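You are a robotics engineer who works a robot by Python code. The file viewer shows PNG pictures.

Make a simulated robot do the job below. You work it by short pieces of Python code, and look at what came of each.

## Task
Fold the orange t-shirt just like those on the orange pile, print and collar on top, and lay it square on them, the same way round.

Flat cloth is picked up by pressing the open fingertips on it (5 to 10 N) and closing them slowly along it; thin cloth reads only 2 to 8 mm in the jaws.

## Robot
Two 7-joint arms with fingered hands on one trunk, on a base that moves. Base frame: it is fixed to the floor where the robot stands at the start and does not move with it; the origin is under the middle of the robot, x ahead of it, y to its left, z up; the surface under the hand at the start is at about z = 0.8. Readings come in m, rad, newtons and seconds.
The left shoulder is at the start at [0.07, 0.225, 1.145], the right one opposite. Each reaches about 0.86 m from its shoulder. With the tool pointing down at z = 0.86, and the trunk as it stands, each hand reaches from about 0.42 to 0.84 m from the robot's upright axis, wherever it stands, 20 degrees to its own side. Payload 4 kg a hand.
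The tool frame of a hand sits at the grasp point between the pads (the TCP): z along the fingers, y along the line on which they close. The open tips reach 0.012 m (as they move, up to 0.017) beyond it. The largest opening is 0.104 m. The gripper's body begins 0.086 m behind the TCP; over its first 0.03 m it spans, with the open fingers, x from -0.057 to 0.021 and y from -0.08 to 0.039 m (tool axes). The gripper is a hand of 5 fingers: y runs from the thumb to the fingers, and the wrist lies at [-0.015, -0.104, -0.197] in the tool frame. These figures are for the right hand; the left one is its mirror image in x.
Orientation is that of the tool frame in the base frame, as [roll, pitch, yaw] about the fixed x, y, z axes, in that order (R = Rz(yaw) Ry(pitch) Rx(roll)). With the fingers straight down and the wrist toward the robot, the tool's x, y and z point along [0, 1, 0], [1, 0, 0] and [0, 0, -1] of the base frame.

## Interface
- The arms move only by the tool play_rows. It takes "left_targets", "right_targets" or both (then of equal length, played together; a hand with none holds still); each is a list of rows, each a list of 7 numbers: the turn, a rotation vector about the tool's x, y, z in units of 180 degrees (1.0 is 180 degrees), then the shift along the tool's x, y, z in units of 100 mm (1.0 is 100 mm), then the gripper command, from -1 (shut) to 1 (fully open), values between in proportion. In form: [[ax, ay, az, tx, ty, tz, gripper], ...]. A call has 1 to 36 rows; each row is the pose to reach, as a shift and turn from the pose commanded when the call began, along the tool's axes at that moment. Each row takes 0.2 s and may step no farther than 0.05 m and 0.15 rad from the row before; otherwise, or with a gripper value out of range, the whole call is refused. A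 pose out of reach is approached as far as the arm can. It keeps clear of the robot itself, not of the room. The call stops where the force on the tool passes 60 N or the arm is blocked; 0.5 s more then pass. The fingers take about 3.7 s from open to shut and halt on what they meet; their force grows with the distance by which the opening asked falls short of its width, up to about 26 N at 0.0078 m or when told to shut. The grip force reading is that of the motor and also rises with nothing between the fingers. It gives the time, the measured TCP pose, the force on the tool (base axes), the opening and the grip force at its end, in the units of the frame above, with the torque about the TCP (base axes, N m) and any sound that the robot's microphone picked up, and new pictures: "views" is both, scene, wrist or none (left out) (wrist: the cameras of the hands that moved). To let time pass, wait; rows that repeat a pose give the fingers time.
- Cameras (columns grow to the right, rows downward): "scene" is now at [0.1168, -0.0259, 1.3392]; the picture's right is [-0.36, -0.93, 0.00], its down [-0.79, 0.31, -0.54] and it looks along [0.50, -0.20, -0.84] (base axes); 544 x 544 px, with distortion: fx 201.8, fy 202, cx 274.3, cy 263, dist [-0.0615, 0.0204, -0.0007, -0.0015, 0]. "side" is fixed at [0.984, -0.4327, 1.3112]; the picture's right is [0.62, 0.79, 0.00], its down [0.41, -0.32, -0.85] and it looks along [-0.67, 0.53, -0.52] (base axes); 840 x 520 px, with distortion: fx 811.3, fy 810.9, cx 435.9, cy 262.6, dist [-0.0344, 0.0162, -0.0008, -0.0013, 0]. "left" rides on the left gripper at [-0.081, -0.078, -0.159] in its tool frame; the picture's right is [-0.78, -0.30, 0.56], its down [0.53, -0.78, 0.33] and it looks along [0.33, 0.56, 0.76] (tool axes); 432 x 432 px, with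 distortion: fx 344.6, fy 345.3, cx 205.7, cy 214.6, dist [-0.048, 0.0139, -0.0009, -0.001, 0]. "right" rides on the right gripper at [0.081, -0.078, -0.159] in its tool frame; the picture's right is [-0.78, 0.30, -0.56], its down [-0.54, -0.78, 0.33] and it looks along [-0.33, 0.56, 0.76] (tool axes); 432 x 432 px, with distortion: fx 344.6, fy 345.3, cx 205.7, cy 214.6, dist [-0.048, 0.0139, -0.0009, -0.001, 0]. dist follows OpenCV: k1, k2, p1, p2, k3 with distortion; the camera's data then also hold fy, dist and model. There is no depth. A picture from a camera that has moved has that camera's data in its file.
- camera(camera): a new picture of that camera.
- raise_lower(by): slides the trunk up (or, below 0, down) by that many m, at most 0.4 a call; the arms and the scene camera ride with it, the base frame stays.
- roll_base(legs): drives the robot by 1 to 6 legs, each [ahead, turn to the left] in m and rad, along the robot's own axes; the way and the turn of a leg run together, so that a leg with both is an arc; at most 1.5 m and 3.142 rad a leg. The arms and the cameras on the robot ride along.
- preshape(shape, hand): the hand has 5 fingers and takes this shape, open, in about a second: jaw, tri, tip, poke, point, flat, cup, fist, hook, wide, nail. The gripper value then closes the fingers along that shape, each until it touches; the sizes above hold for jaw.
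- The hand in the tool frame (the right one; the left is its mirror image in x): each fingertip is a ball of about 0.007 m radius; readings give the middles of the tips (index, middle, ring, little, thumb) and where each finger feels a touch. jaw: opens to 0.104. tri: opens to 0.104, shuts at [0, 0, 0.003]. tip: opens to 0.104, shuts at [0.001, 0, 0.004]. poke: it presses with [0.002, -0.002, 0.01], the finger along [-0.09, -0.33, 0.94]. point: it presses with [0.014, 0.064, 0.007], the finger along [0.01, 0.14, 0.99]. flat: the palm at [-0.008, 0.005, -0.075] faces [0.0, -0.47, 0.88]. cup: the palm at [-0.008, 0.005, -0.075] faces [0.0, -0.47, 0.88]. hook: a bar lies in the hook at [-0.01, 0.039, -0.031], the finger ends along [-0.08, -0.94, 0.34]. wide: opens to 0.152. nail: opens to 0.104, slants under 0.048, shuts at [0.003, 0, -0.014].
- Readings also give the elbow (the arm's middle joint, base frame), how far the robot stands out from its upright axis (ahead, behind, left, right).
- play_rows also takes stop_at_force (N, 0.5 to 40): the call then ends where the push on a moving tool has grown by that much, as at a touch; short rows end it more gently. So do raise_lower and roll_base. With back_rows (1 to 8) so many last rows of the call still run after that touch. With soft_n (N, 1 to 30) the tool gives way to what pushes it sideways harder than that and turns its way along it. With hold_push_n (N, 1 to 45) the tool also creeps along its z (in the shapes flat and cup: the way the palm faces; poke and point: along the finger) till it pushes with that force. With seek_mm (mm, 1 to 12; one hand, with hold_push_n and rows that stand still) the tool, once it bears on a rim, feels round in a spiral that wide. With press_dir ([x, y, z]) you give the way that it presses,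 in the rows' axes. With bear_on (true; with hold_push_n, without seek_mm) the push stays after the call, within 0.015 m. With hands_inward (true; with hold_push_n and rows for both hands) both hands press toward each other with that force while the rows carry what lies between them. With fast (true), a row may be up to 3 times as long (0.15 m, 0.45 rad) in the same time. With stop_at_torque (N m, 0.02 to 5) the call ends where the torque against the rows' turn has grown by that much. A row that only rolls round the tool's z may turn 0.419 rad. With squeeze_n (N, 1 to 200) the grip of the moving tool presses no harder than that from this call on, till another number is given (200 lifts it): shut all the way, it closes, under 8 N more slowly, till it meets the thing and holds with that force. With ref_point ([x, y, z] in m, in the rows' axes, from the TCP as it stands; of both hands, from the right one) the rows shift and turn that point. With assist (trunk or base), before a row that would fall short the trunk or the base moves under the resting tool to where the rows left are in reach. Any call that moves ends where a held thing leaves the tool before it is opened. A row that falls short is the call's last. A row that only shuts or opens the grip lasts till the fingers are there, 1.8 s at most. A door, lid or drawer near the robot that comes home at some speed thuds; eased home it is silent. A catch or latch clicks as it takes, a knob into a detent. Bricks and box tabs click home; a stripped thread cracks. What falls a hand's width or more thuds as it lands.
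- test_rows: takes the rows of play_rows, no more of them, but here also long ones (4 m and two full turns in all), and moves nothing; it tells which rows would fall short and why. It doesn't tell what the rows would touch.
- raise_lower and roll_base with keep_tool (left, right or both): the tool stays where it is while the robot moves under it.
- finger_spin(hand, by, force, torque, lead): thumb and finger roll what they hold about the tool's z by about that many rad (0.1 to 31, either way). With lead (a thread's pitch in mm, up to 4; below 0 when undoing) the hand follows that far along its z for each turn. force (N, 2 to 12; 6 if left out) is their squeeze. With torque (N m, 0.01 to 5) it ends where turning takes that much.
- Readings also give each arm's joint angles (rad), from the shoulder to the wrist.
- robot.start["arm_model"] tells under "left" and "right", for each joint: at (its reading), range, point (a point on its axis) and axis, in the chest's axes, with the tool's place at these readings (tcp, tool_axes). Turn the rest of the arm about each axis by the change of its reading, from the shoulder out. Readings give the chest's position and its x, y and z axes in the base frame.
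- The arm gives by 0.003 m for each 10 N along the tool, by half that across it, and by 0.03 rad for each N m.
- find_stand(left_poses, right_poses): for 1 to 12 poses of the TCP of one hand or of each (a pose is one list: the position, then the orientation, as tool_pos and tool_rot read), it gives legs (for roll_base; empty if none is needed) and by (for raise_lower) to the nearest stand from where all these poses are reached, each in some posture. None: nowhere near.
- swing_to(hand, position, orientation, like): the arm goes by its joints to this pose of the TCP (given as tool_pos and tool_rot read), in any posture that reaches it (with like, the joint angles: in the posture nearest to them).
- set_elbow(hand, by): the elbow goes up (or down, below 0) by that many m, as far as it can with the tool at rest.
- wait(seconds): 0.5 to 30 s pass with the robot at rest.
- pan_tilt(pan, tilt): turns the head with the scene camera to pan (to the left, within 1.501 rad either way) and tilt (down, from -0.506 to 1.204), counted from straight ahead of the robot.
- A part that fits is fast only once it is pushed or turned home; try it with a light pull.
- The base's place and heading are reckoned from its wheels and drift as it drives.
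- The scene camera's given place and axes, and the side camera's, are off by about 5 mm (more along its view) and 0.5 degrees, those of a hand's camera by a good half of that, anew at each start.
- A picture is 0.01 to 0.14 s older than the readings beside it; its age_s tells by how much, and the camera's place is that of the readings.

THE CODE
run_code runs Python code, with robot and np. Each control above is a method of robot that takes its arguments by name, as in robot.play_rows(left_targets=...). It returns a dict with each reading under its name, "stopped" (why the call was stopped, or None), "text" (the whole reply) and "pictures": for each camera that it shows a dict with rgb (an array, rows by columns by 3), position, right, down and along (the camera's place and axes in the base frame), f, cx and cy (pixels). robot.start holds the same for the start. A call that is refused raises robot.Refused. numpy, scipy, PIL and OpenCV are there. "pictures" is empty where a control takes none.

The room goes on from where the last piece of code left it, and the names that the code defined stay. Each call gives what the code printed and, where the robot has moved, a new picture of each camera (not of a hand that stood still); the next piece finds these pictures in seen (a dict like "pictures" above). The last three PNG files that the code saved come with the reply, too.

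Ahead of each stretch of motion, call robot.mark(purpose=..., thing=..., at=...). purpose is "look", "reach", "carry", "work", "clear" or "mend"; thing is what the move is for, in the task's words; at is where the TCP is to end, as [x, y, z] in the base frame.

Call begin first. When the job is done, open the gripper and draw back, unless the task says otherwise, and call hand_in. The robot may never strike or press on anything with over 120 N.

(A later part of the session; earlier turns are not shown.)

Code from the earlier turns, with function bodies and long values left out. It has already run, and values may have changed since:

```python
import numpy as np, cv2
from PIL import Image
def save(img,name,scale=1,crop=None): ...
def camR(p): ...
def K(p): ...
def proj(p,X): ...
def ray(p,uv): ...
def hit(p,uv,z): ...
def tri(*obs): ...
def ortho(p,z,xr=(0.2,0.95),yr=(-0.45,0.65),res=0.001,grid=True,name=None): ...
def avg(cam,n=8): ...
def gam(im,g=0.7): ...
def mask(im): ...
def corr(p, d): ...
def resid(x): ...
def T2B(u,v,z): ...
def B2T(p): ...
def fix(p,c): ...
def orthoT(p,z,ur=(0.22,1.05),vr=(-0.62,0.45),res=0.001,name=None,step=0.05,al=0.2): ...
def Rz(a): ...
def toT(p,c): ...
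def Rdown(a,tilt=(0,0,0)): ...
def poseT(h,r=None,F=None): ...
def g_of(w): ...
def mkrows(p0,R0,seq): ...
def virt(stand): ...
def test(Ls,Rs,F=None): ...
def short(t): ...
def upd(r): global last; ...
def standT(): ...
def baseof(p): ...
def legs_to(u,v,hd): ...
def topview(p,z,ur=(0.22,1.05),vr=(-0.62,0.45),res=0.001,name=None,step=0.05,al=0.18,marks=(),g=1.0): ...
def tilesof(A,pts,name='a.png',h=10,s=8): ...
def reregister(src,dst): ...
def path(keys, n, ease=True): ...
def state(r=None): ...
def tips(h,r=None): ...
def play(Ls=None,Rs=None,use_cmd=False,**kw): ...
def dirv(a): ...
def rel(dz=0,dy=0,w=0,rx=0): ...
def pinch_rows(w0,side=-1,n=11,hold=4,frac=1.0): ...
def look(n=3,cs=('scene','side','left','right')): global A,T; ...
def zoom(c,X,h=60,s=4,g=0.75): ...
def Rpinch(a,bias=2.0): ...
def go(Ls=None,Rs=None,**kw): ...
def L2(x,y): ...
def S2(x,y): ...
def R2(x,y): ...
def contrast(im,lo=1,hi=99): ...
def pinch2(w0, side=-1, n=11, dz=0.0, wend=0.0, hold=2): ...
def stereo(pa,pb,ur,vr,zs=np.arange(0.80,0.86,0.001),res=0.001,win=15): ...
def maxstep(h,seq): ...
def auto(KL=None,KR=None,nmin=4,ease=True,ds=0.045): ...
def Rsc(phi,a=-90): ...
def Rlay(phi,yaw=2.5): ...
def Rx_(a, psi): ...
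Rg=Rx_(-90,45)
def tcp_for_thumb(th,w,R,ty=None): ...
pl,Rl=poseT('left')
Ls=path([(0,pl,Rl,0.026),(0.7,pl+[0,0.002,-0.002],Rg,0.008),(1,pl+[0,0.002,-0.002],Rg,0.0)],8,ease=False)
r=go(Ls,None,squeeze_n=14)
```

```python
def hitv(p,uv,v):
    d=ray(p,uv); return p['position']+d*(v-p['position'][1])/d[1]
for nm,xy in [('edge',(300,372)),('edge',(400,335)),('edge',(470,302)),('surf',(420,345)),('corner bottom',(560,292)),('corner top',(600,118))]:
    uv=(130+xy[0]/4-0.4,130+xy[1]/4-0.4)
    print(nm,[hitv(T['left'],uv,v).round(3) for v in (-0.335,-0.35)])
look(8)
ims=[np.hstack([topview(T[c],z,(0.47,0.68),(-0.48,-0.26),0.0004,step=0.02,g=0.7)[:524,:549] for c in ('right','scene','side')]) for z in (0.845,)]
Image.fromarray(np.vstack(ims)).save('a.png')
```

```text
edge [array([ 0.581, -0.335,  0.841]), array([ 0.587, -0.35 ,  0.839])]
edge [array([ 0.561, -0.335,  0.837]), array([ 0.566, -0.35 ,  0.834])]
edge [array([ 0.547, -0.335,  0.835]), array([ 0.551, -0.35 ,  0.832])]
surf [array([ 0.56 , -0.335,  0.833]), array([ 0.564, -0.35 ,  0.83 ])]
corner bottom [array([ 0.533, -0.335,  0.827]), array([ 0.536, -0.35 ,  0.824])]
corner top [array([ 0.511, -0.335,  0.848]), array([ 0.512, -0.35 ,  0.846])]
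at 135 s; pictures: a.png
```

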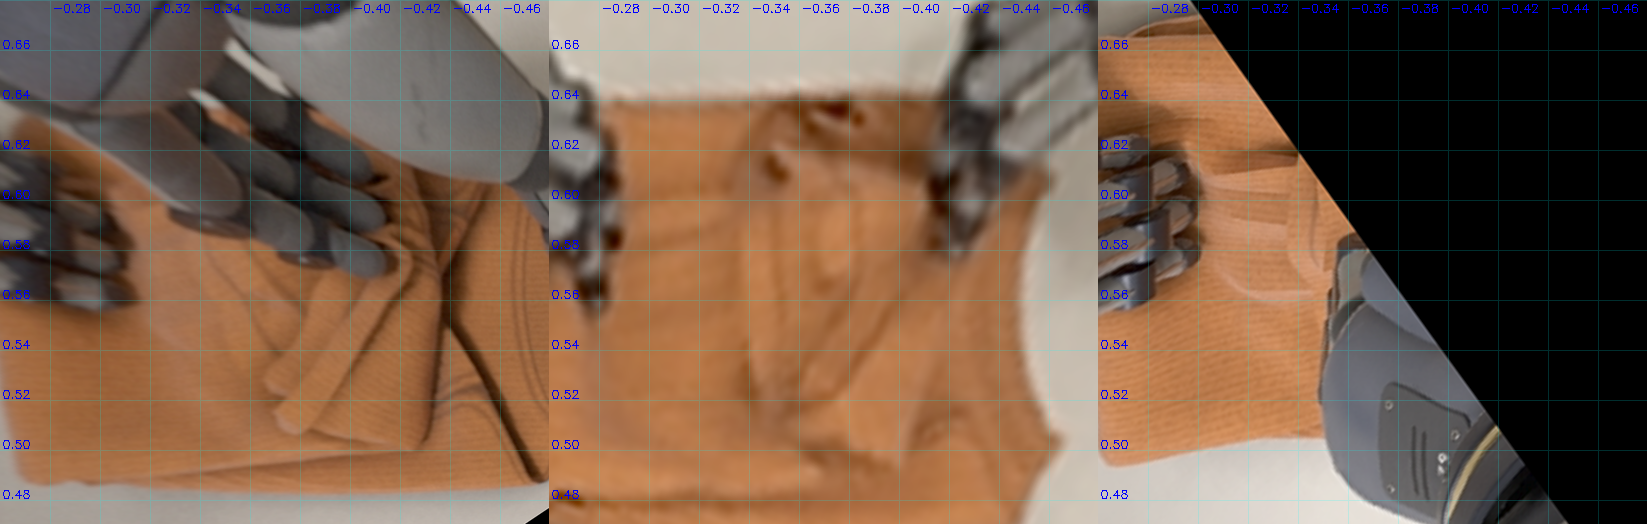

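```python
pr,Rr_=poseT('right')
Rk=Rx_(90,-2); fo=Rk@np.array([-0.003,0.059,0.0035])
def fk(u,v,z): return np.array([u,v,z])-fo
Rs=path([(0,pr,Rr_,0.059),(0.25,pr+[0,0.004,0.024],Rx_(91,2),0.075),(0.7,fk(0.573,-0.325,0.872),Rk,0.104),(1,fk(0.573,-0.320,0.835),Rk,0.104)],14)
Rs+=path([(0,fk(0.573,-0.320,0.835),Rk,0.104),(0.5,fk(0.574,-0.40,0.836),Rk,0.104),(1,fk(0.576,-0.478,0.830),Rk,0.104)],18)
robot.mark(purpose='work',thing='orange t-shirt, brush the hem flat',at=baseof(Rs[-1][0]))
r=go(None,Rs); print(tips('right').round(3))
look(6)
save(gam(A['right']['rgb'],0.7),'a.png',3,(0,0,330,330))
topview(T['scene'],0.83,(0.42,0.75),(-0.53,-0.13),0.00035,name='b.png',step=0.02,g=0.8)
save(gam(A['left']['rgb'],0.7),'c.png',4,(130,110,410,380))
```

```text
left tcp [ 0.5746 -0.2675  0.8232] a -90.2 z [-0.   -0.71 -0.7 ] w 0.0084 grip 14.2 F [-1.7, 1.0, 2.9] elbow [0.35 0.14 0.91] q [0.703, 0.368, -0.991, 1.346, 2.189, -0.838, -1.499]
right tcp [ 0.5729 -0.5369  0.8357] a 90.0 z [-0.   -0.04 -1.  ] w 0.0961 grip 0.0 F [0.9, 0.1, 1.0] elbow [ 0.28 -0.69  1.03] q [0.789, 1.058, -0.775, 1.442, 1.803, -1.466, -1.349]
stopped None chest [0.1264, -0.1575, 1.146]
[[ 0.567 -0.478  0.831]
 [ 0.584 -0.478  0.829]
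 [ 0.6   -0.477  0.833]
 [ 0.616 -0.479  0.853]
 [ 0.573 -0.597  0.836]]
at 144 s; pictures: scene, right, side, a.png, b.png, c.png
```

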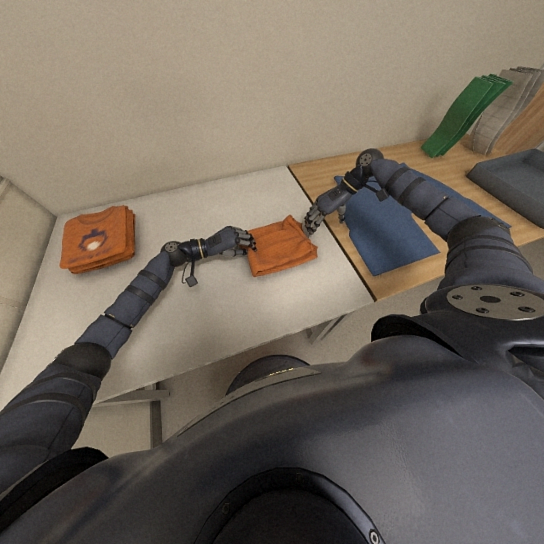

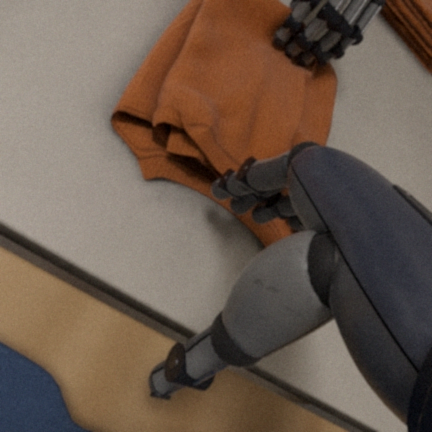

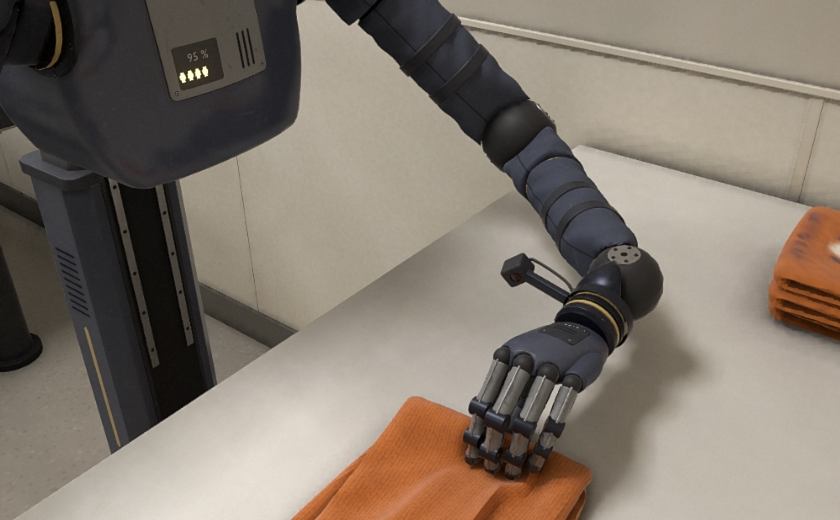

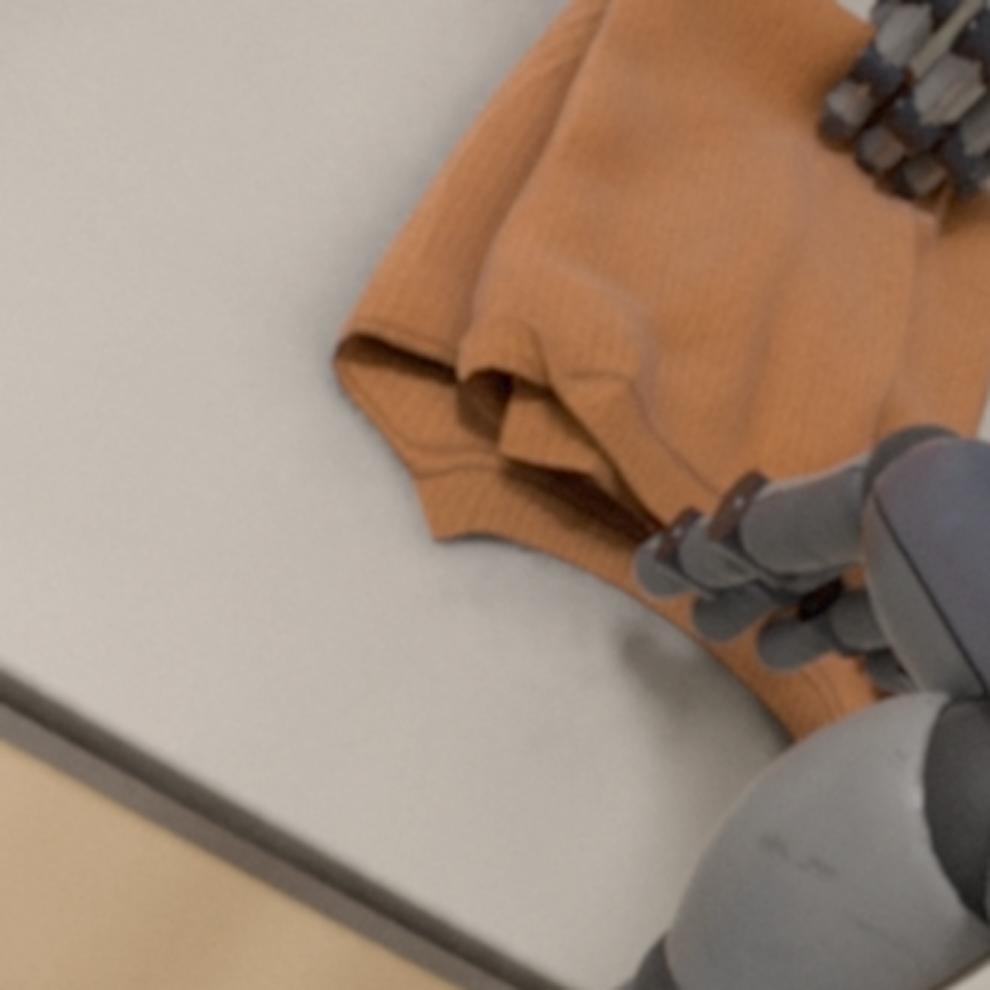

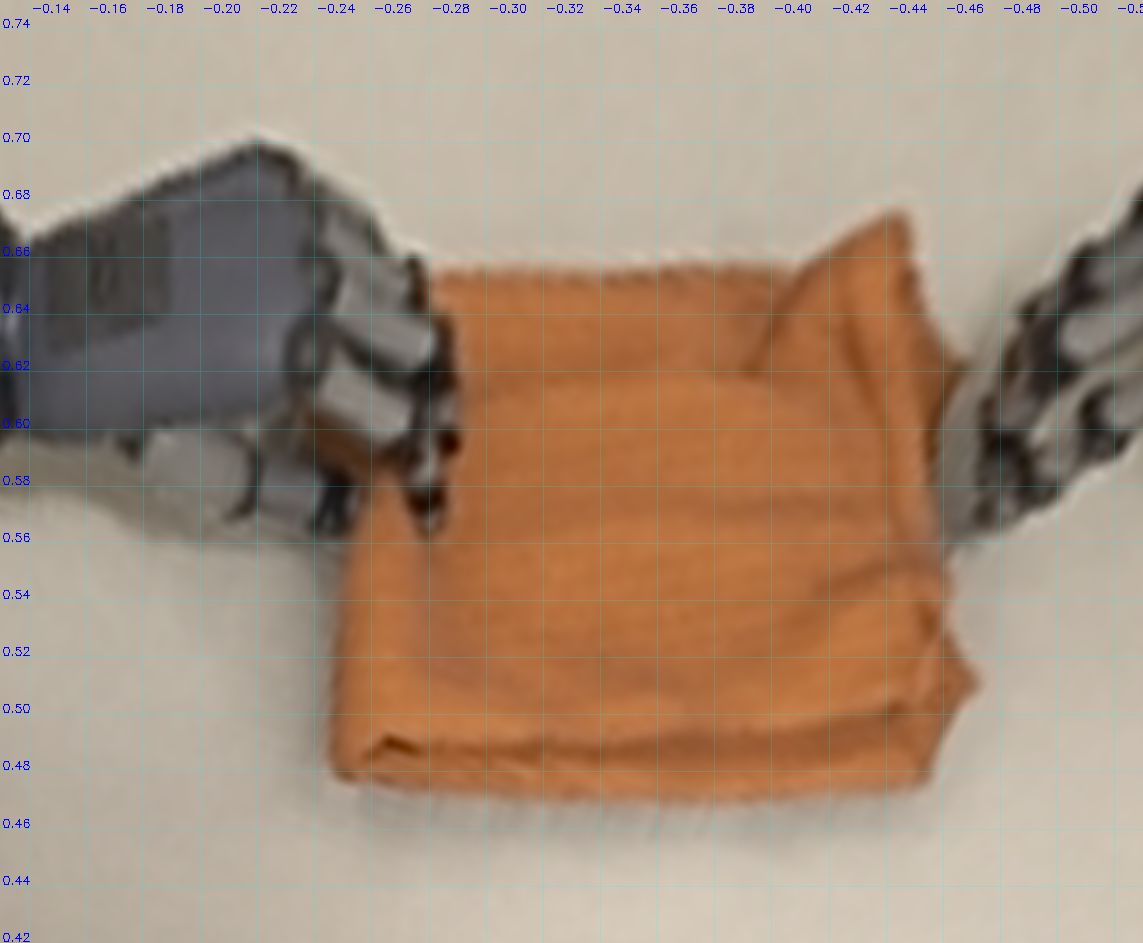

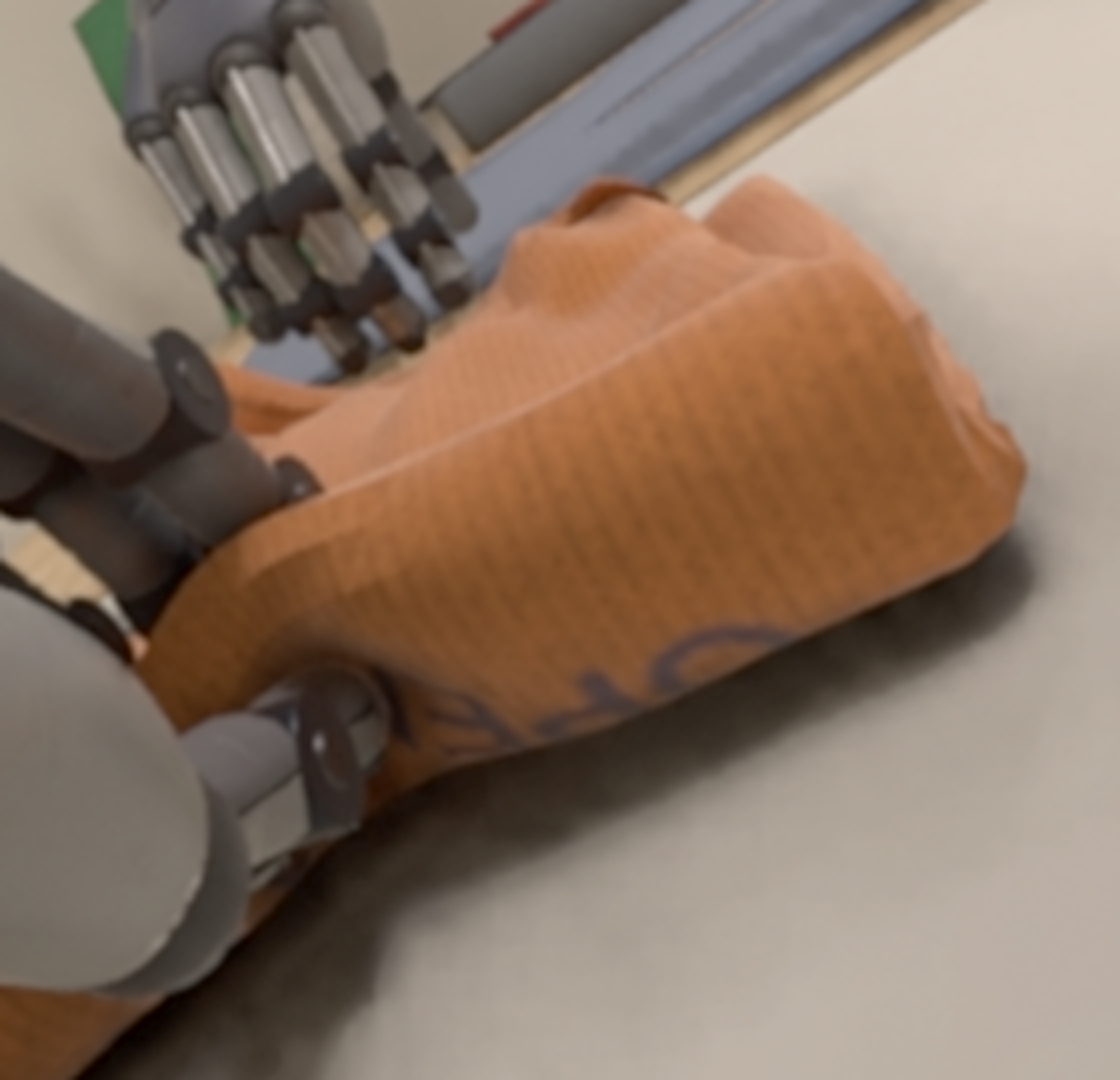

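```python
pr,Rr_=poseT('right')
Rs=path([(0,pr,Rr_,0.1),(0.35,pr+[0.005,-0.003,0.045],Rk,0.1),(1,[0.645,-0.49,0.905],Rx_(75,0),0.09)],9)
r=go(None,Rs)
look(8)
save(gam(A['right']['rgb'],0.7),'a.png',2.6)
save(gam(A['scene']['rgb'],0.7),'b.png',12,(240,200,330,285))
ims=[np.hstack([topview(T[c],z,(0.46,0.70),(-0.50,-0.26),0.0004,step=0.02,g=0.7)[:599,:599] for c in ('right','scene')]) for z in (0.83,)]
Image.fromarray(np.vstack(ims)).save('c.png')
```

```text
left tcp [ 0.5748 -0.2673  0.8231] a -90.2 z [-0.   -0.71 -0.7 ] w 0.0084 grip 14.1 F [-2.2, 1.1, 3.3] elbow [0.35 0.14 0.91] q [0.702, 0.367, -0.991, 1.346, 2.189, -0.838, -1.501]
right tcp [ 0.645  -0.4896  0.9046] a 75.1 z [-0.  0. -1.] w 0.0882 grip 0.1 F [-0.1, -0.9, -0.5] elbow [ 0.34 -0.66  1.04] q [0.995, 0.913, -0.784, 1.365, 1.716, -1.445, -1.004]
stopped None chest [0.1266, -0.1571, 1.1464]
at 149 s; pictures: scene, right, side, a.png, b.png, c.png
```

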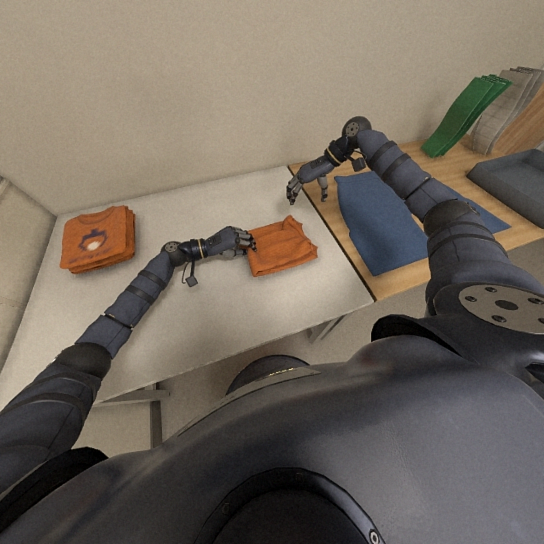

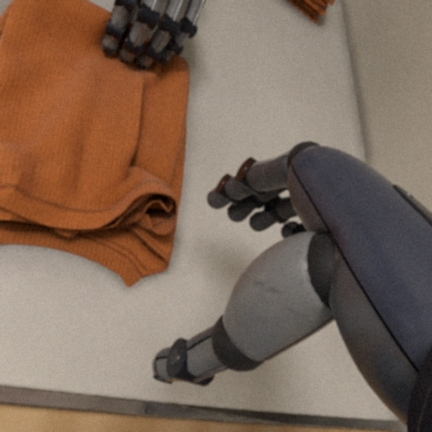

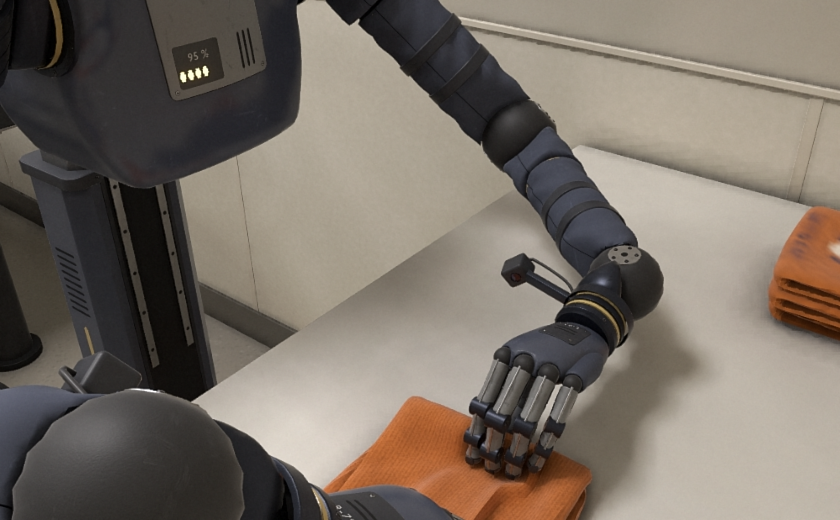

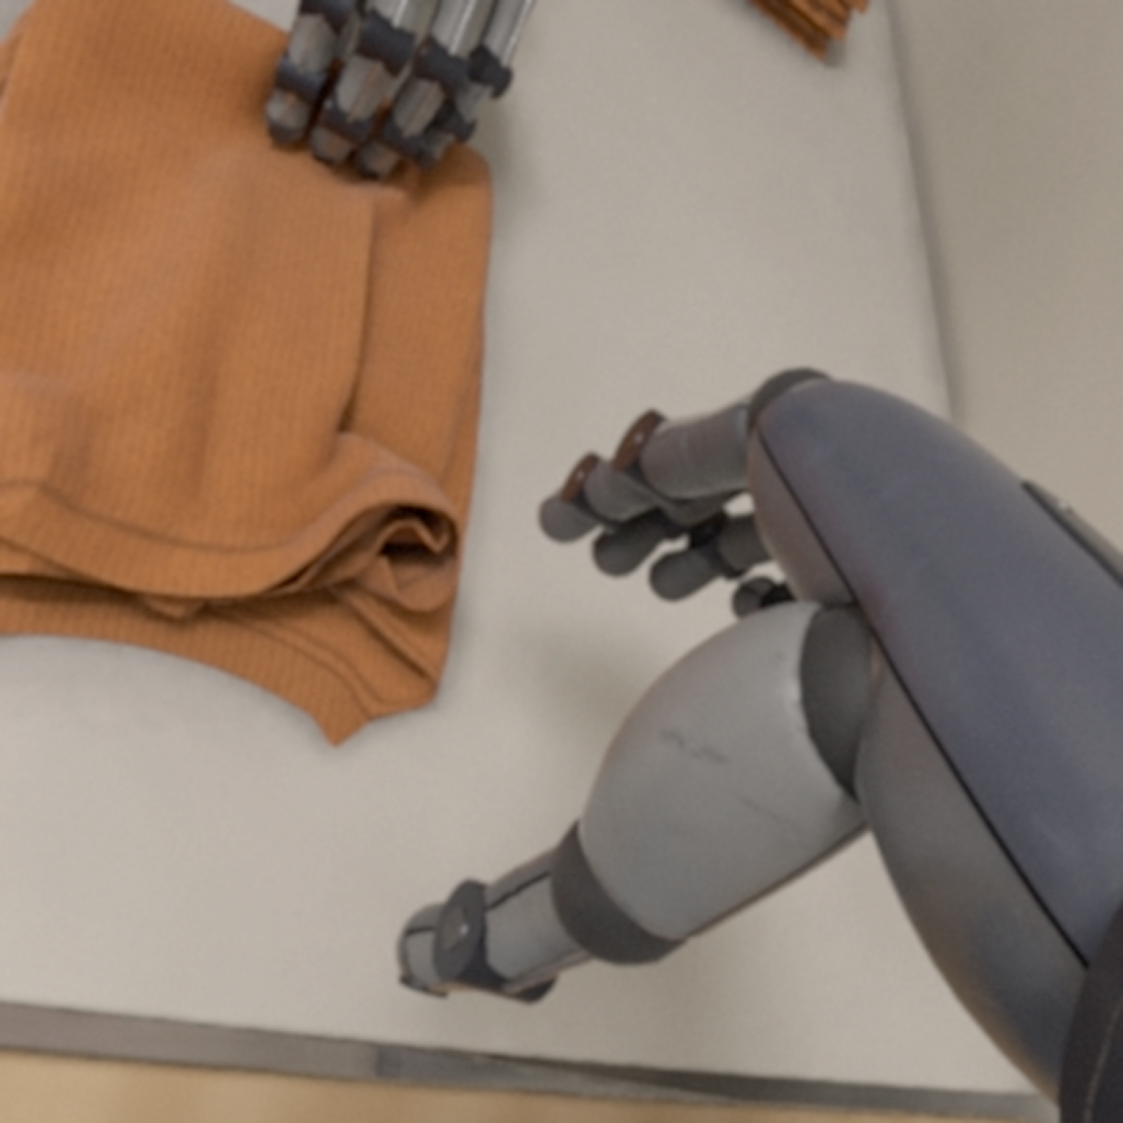

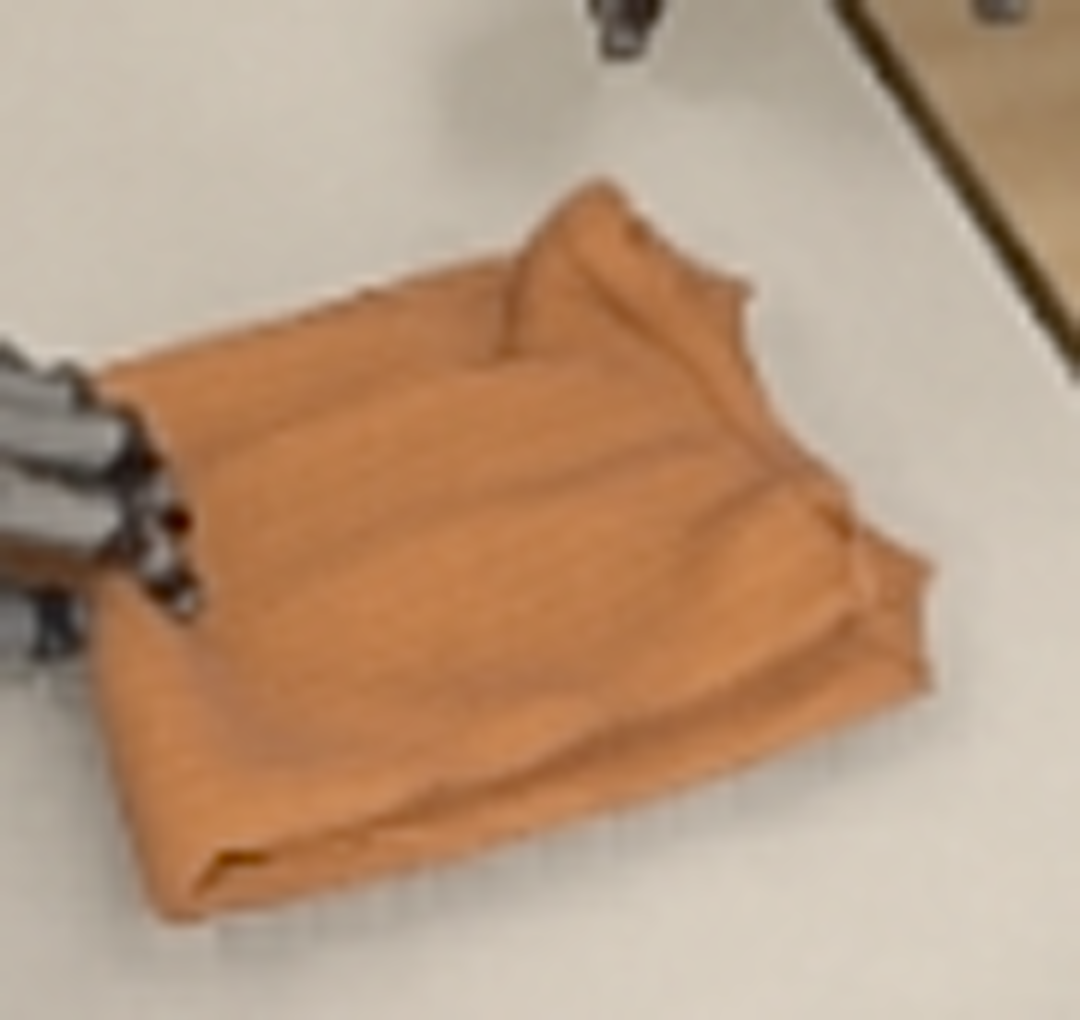

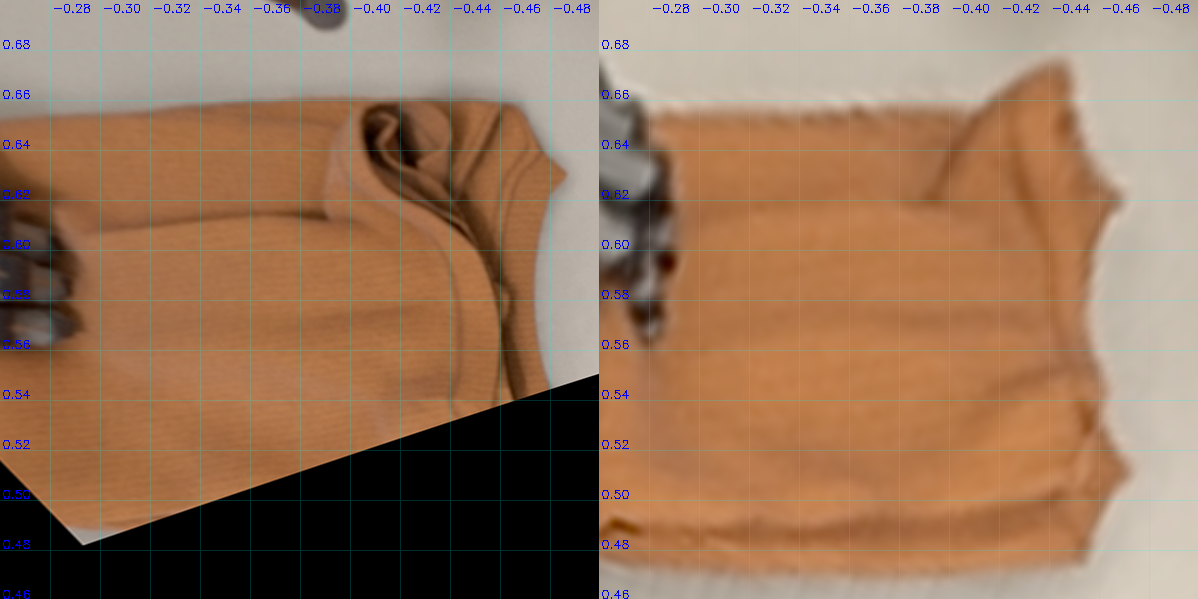

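```python
look(3)
state()
print(T.keys())
import inspect
save(gam(A['side']['rgb']) if False else A['side']['rgb'],'s.png',1.5)
save(A['scene']['rgb'],'sc.png',2)
save(A['right']['rgb'],'r.png',2)
```

```text
left tcp [ 0.5748 -0.2673  0.8231] a -90.2 z [-0.   -0.71 -0.7 ] w 0.0084 grip 14.1 F [-2.2, 1.1, 3.3] elbow [0.35 0.14 0.91] q [0.702, 0.367, -0.991, 1.346, 2.189, -0.838, -1.501]
right tcp [ 0.645  -0.4896  0.9046] a 75.1 z [-0.  0. -1.] w 0.0882 grip 0.1 F [-0.1, -0.9, -0.5] elbow [ 0.34 -0.66  1.04] q [0.995, 0.913, -0.784, 1.365, 1.716, -1.445, -1.004]
stopped None chest [0.1266, -0.1571, 1.1464]
dict_keys(['scene', 'side', 'left', 'right'])
at 149 s; pictures: s.png, sc.png, r.png
```

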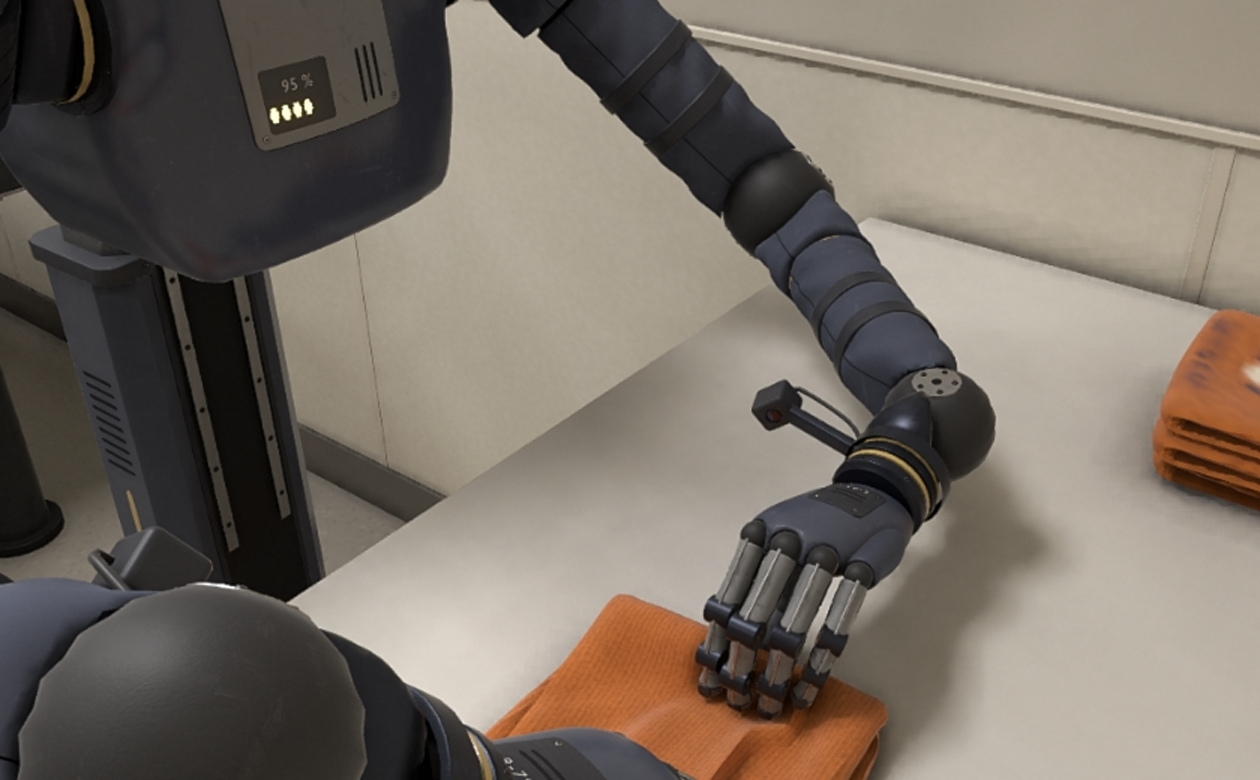

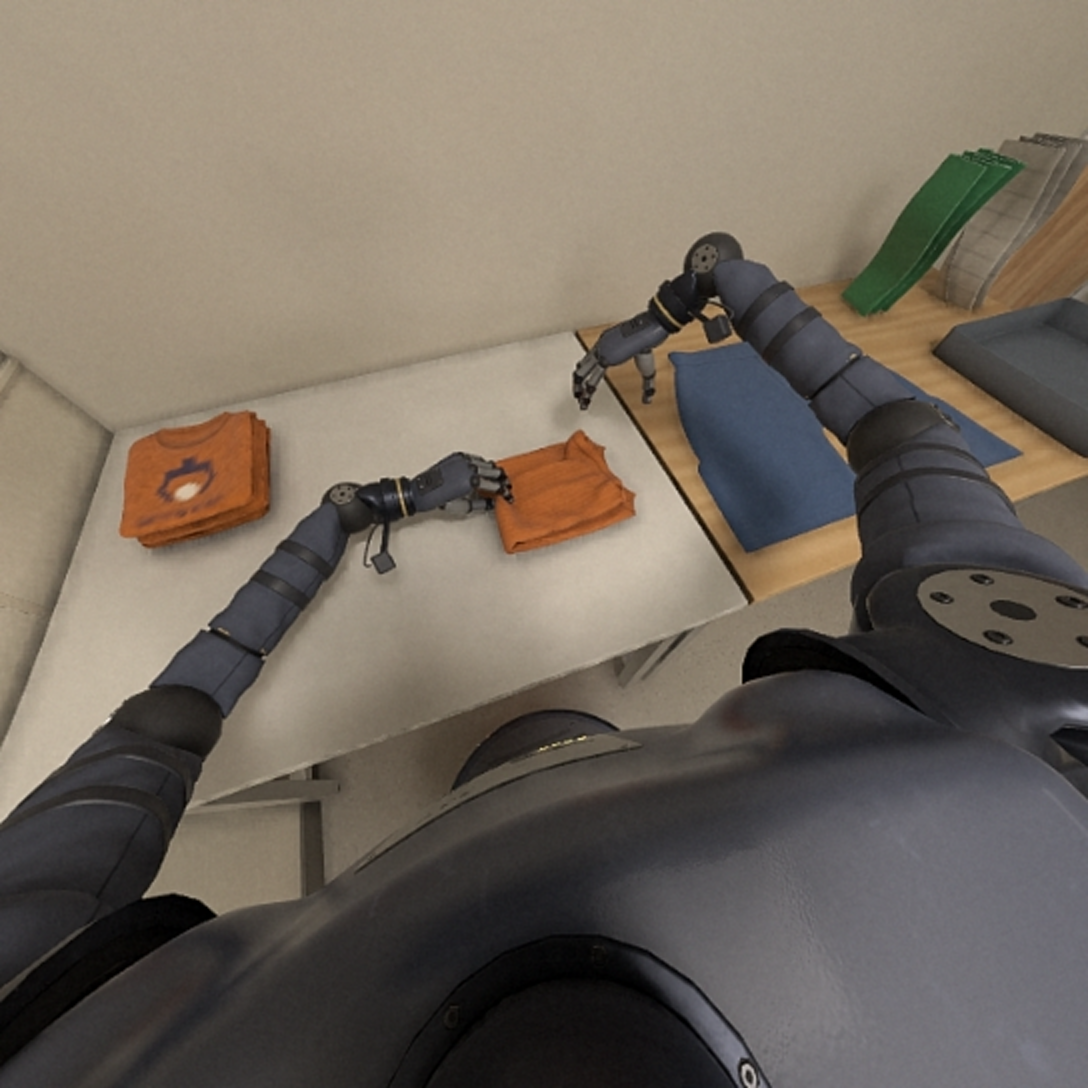

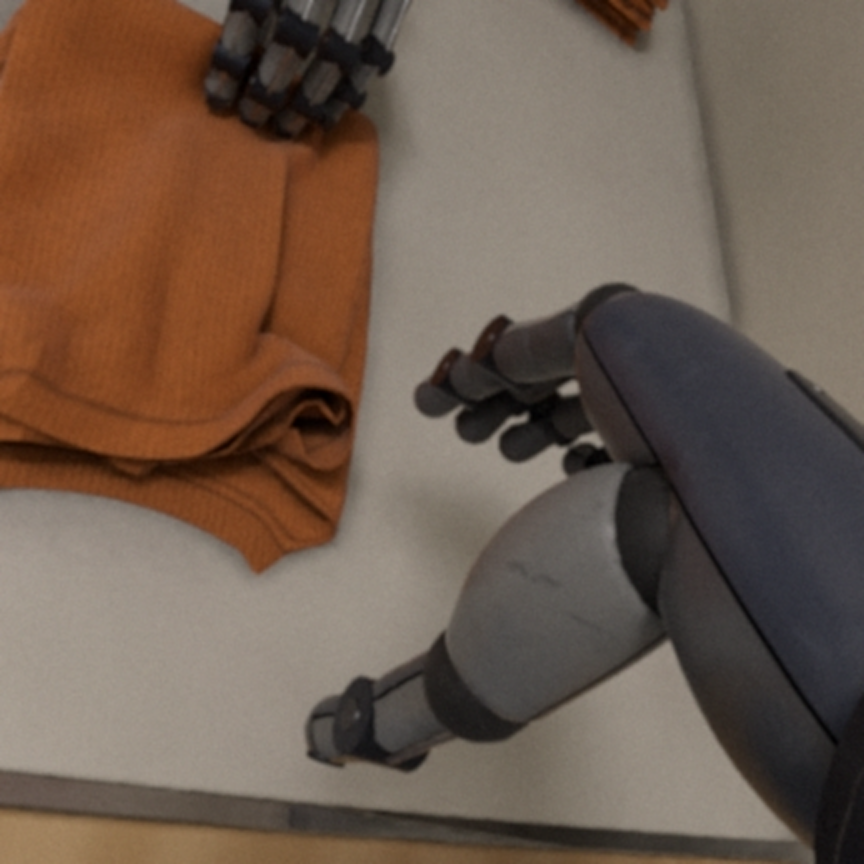

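```python
a=topview(T['scene'],0.82,(0.42,0.75),(-0.56,-0.18),0.0005,g=0.8)
b=topview(T['right'],0.82,(0.42,0.75),(-0.56,-0.18),0.0005,g=0.8)
save(np.hstack([a,b]),'tv.png')
save(gam(A['right']['rgb'],0.75),'r.png',5,(60,120,220,300))
save(gam(A['left']['rgb'],0.75),'l.png',2)
print(tips('right').round(3)); print(tips('left').round(3))
```

```text
[[ 0.653 -0.438  0.9  ]
 [ 0.668 -0.442  0.901]
 [ 0.685 -0.446  0.904]
 [ 0.698 -0.453  0.919]
 [ 0.632 -0.54   0.902]]
[[ 0.569 -0.279  0.829]
 [ 0.585 -0.276  0.828]
 [ 0.603 -0.272  0.828]
 [ 0.618 -0.265  0.838]
 [ 0.573 -0.265  0.82 ]]
at 149 s; pictures: tv.png, r.png, l.png
```

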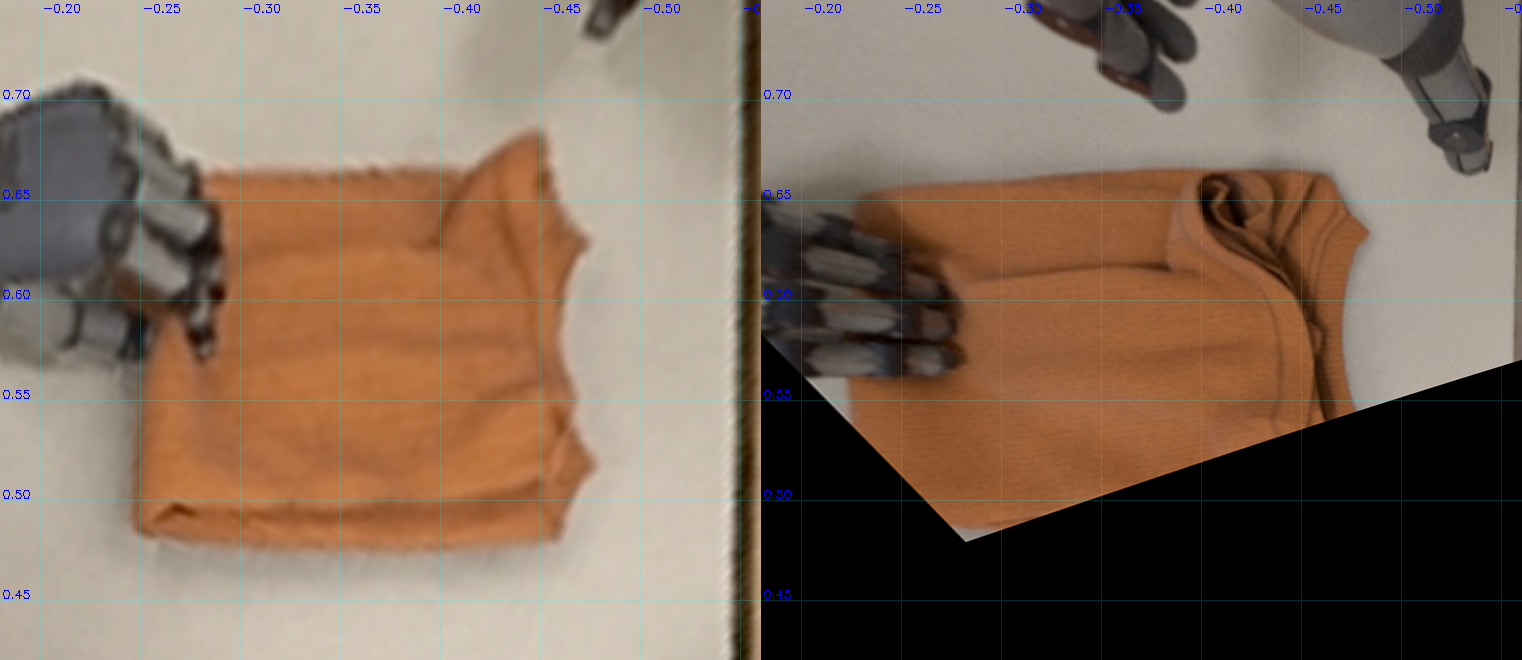

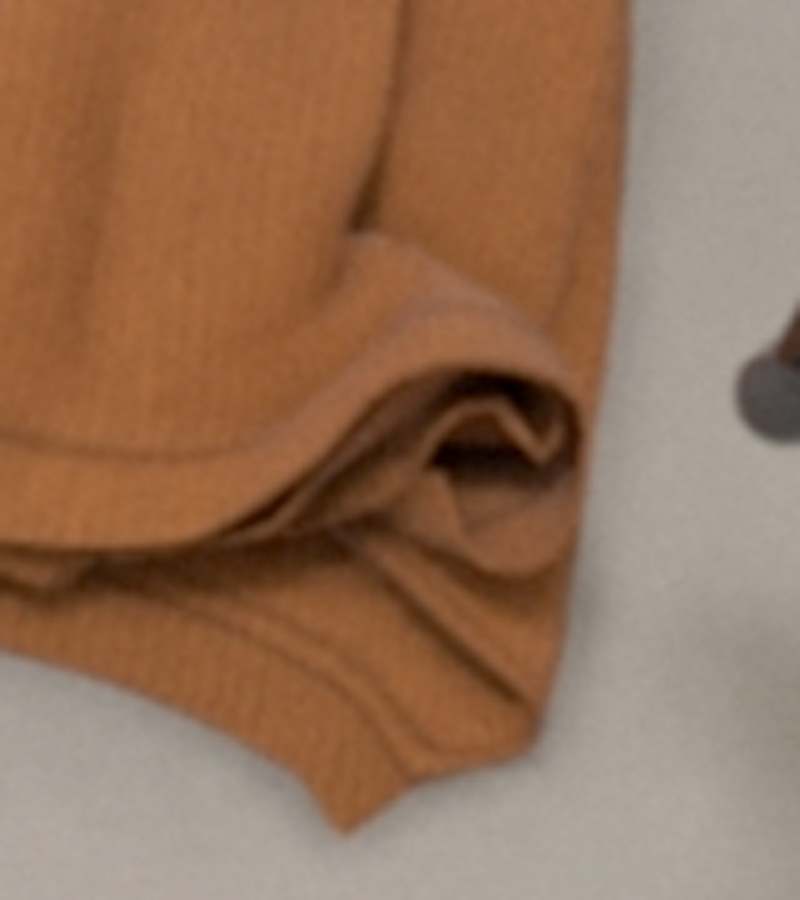

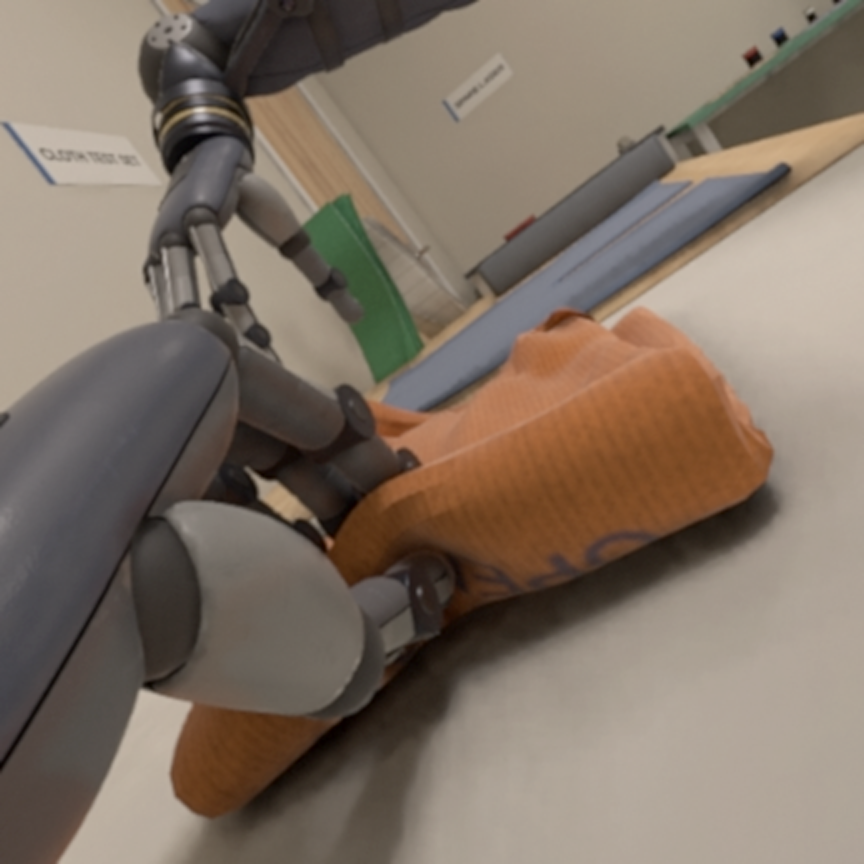

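```python
p,R=poseT('right')
Rb=Rx_(80,0)
KR=[(0,p,R,0.088),(0.2,(0.622,-0.425,0.89),Rb,0.08),(0.38,(0.618,-0.412,0.843),Rb,0.08),(0.58,(0.622,-0.465,0.838),Rb,0.08),(0.78,(0.628,-0.525,0.833),Rb,0.08),(1,(0.63,-0.535,0.905),Rb,0.08)]
Ls,Rs=auto(None,KR,nmin=16)
robot.mark(purpose='work',thing='orange t-shirt (smooth the hem corner)',at=baseof((0.63,-0.535,0.905)))
r=go(None,Rs)
state(); look(3)
a=topview(T['scene'],0.82,(0.42,0.75),(-0.56,-0.18),0.0005,g=0.8)
b=topview(T['right'],0.82,(0.42,0.75),(-0.56,-0.18),0.0005,g=0.8)
save(np.hstack([a,b]),'tv.png')
save(gam(A['right']['rgb'],0.75),'r.png',2)
save(gam(A['left']['rgb'],0.75),'l.png',2)
```

```text
left tcp [ 0.5746 -0.2674  0.8233] a -90.2 z [-0.   -0.71 -0.7 ] w 0.0084 grip 14.1 F [-2.1, 1.4, 3.6] elbow [0.35 0.14 0.91] q [0.703, 0.368, -0.991, 1.346, 2.189, -0.838, -1.499]
right tcp [ 0.6297 -0.5353  0.906 ] a 79.9 z [ 0.01 -0.   -1.  ] w 0.0809 grip 0.1 F [1.1, 0.0, -0.5] elbow [ 0.32 -0.67  1.05] q [0.972, 0.97, -0.738, 1.311, 1.768, -1.531, -1.176]
stopped None chest [0.1263, -0.1574, 1.146]
left tcp [ 0.5746 -0.2674  0.8233] a -90.2 z [-0.   -0.71 -0.7 ] w 0.0084 grip 14.1 F [-2.1, 1.4, 3.6] elbow [0.35 0.14 0.91] q [0.703, 0.368, -0.991, 1.346, 2.189, -0.838, -1.499]
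right tcp [ 0.6297 -0.5353  0.906 ] a 79.9 z [ 0.01 -0.   -1.  ] w 0.0809 grip 0.1 F [1.1, 0.0, -0.5] elbow [ 0.32 -0.67  1.05] q [0.972, 0.97, -0.738, 1.311, 1.768, -1.531, -1.176]
stopped None chest [0.1263, -0.1574, 1.146]
at 152 s; pictures: scene, right, side, tv.png, r.png, l.png
```

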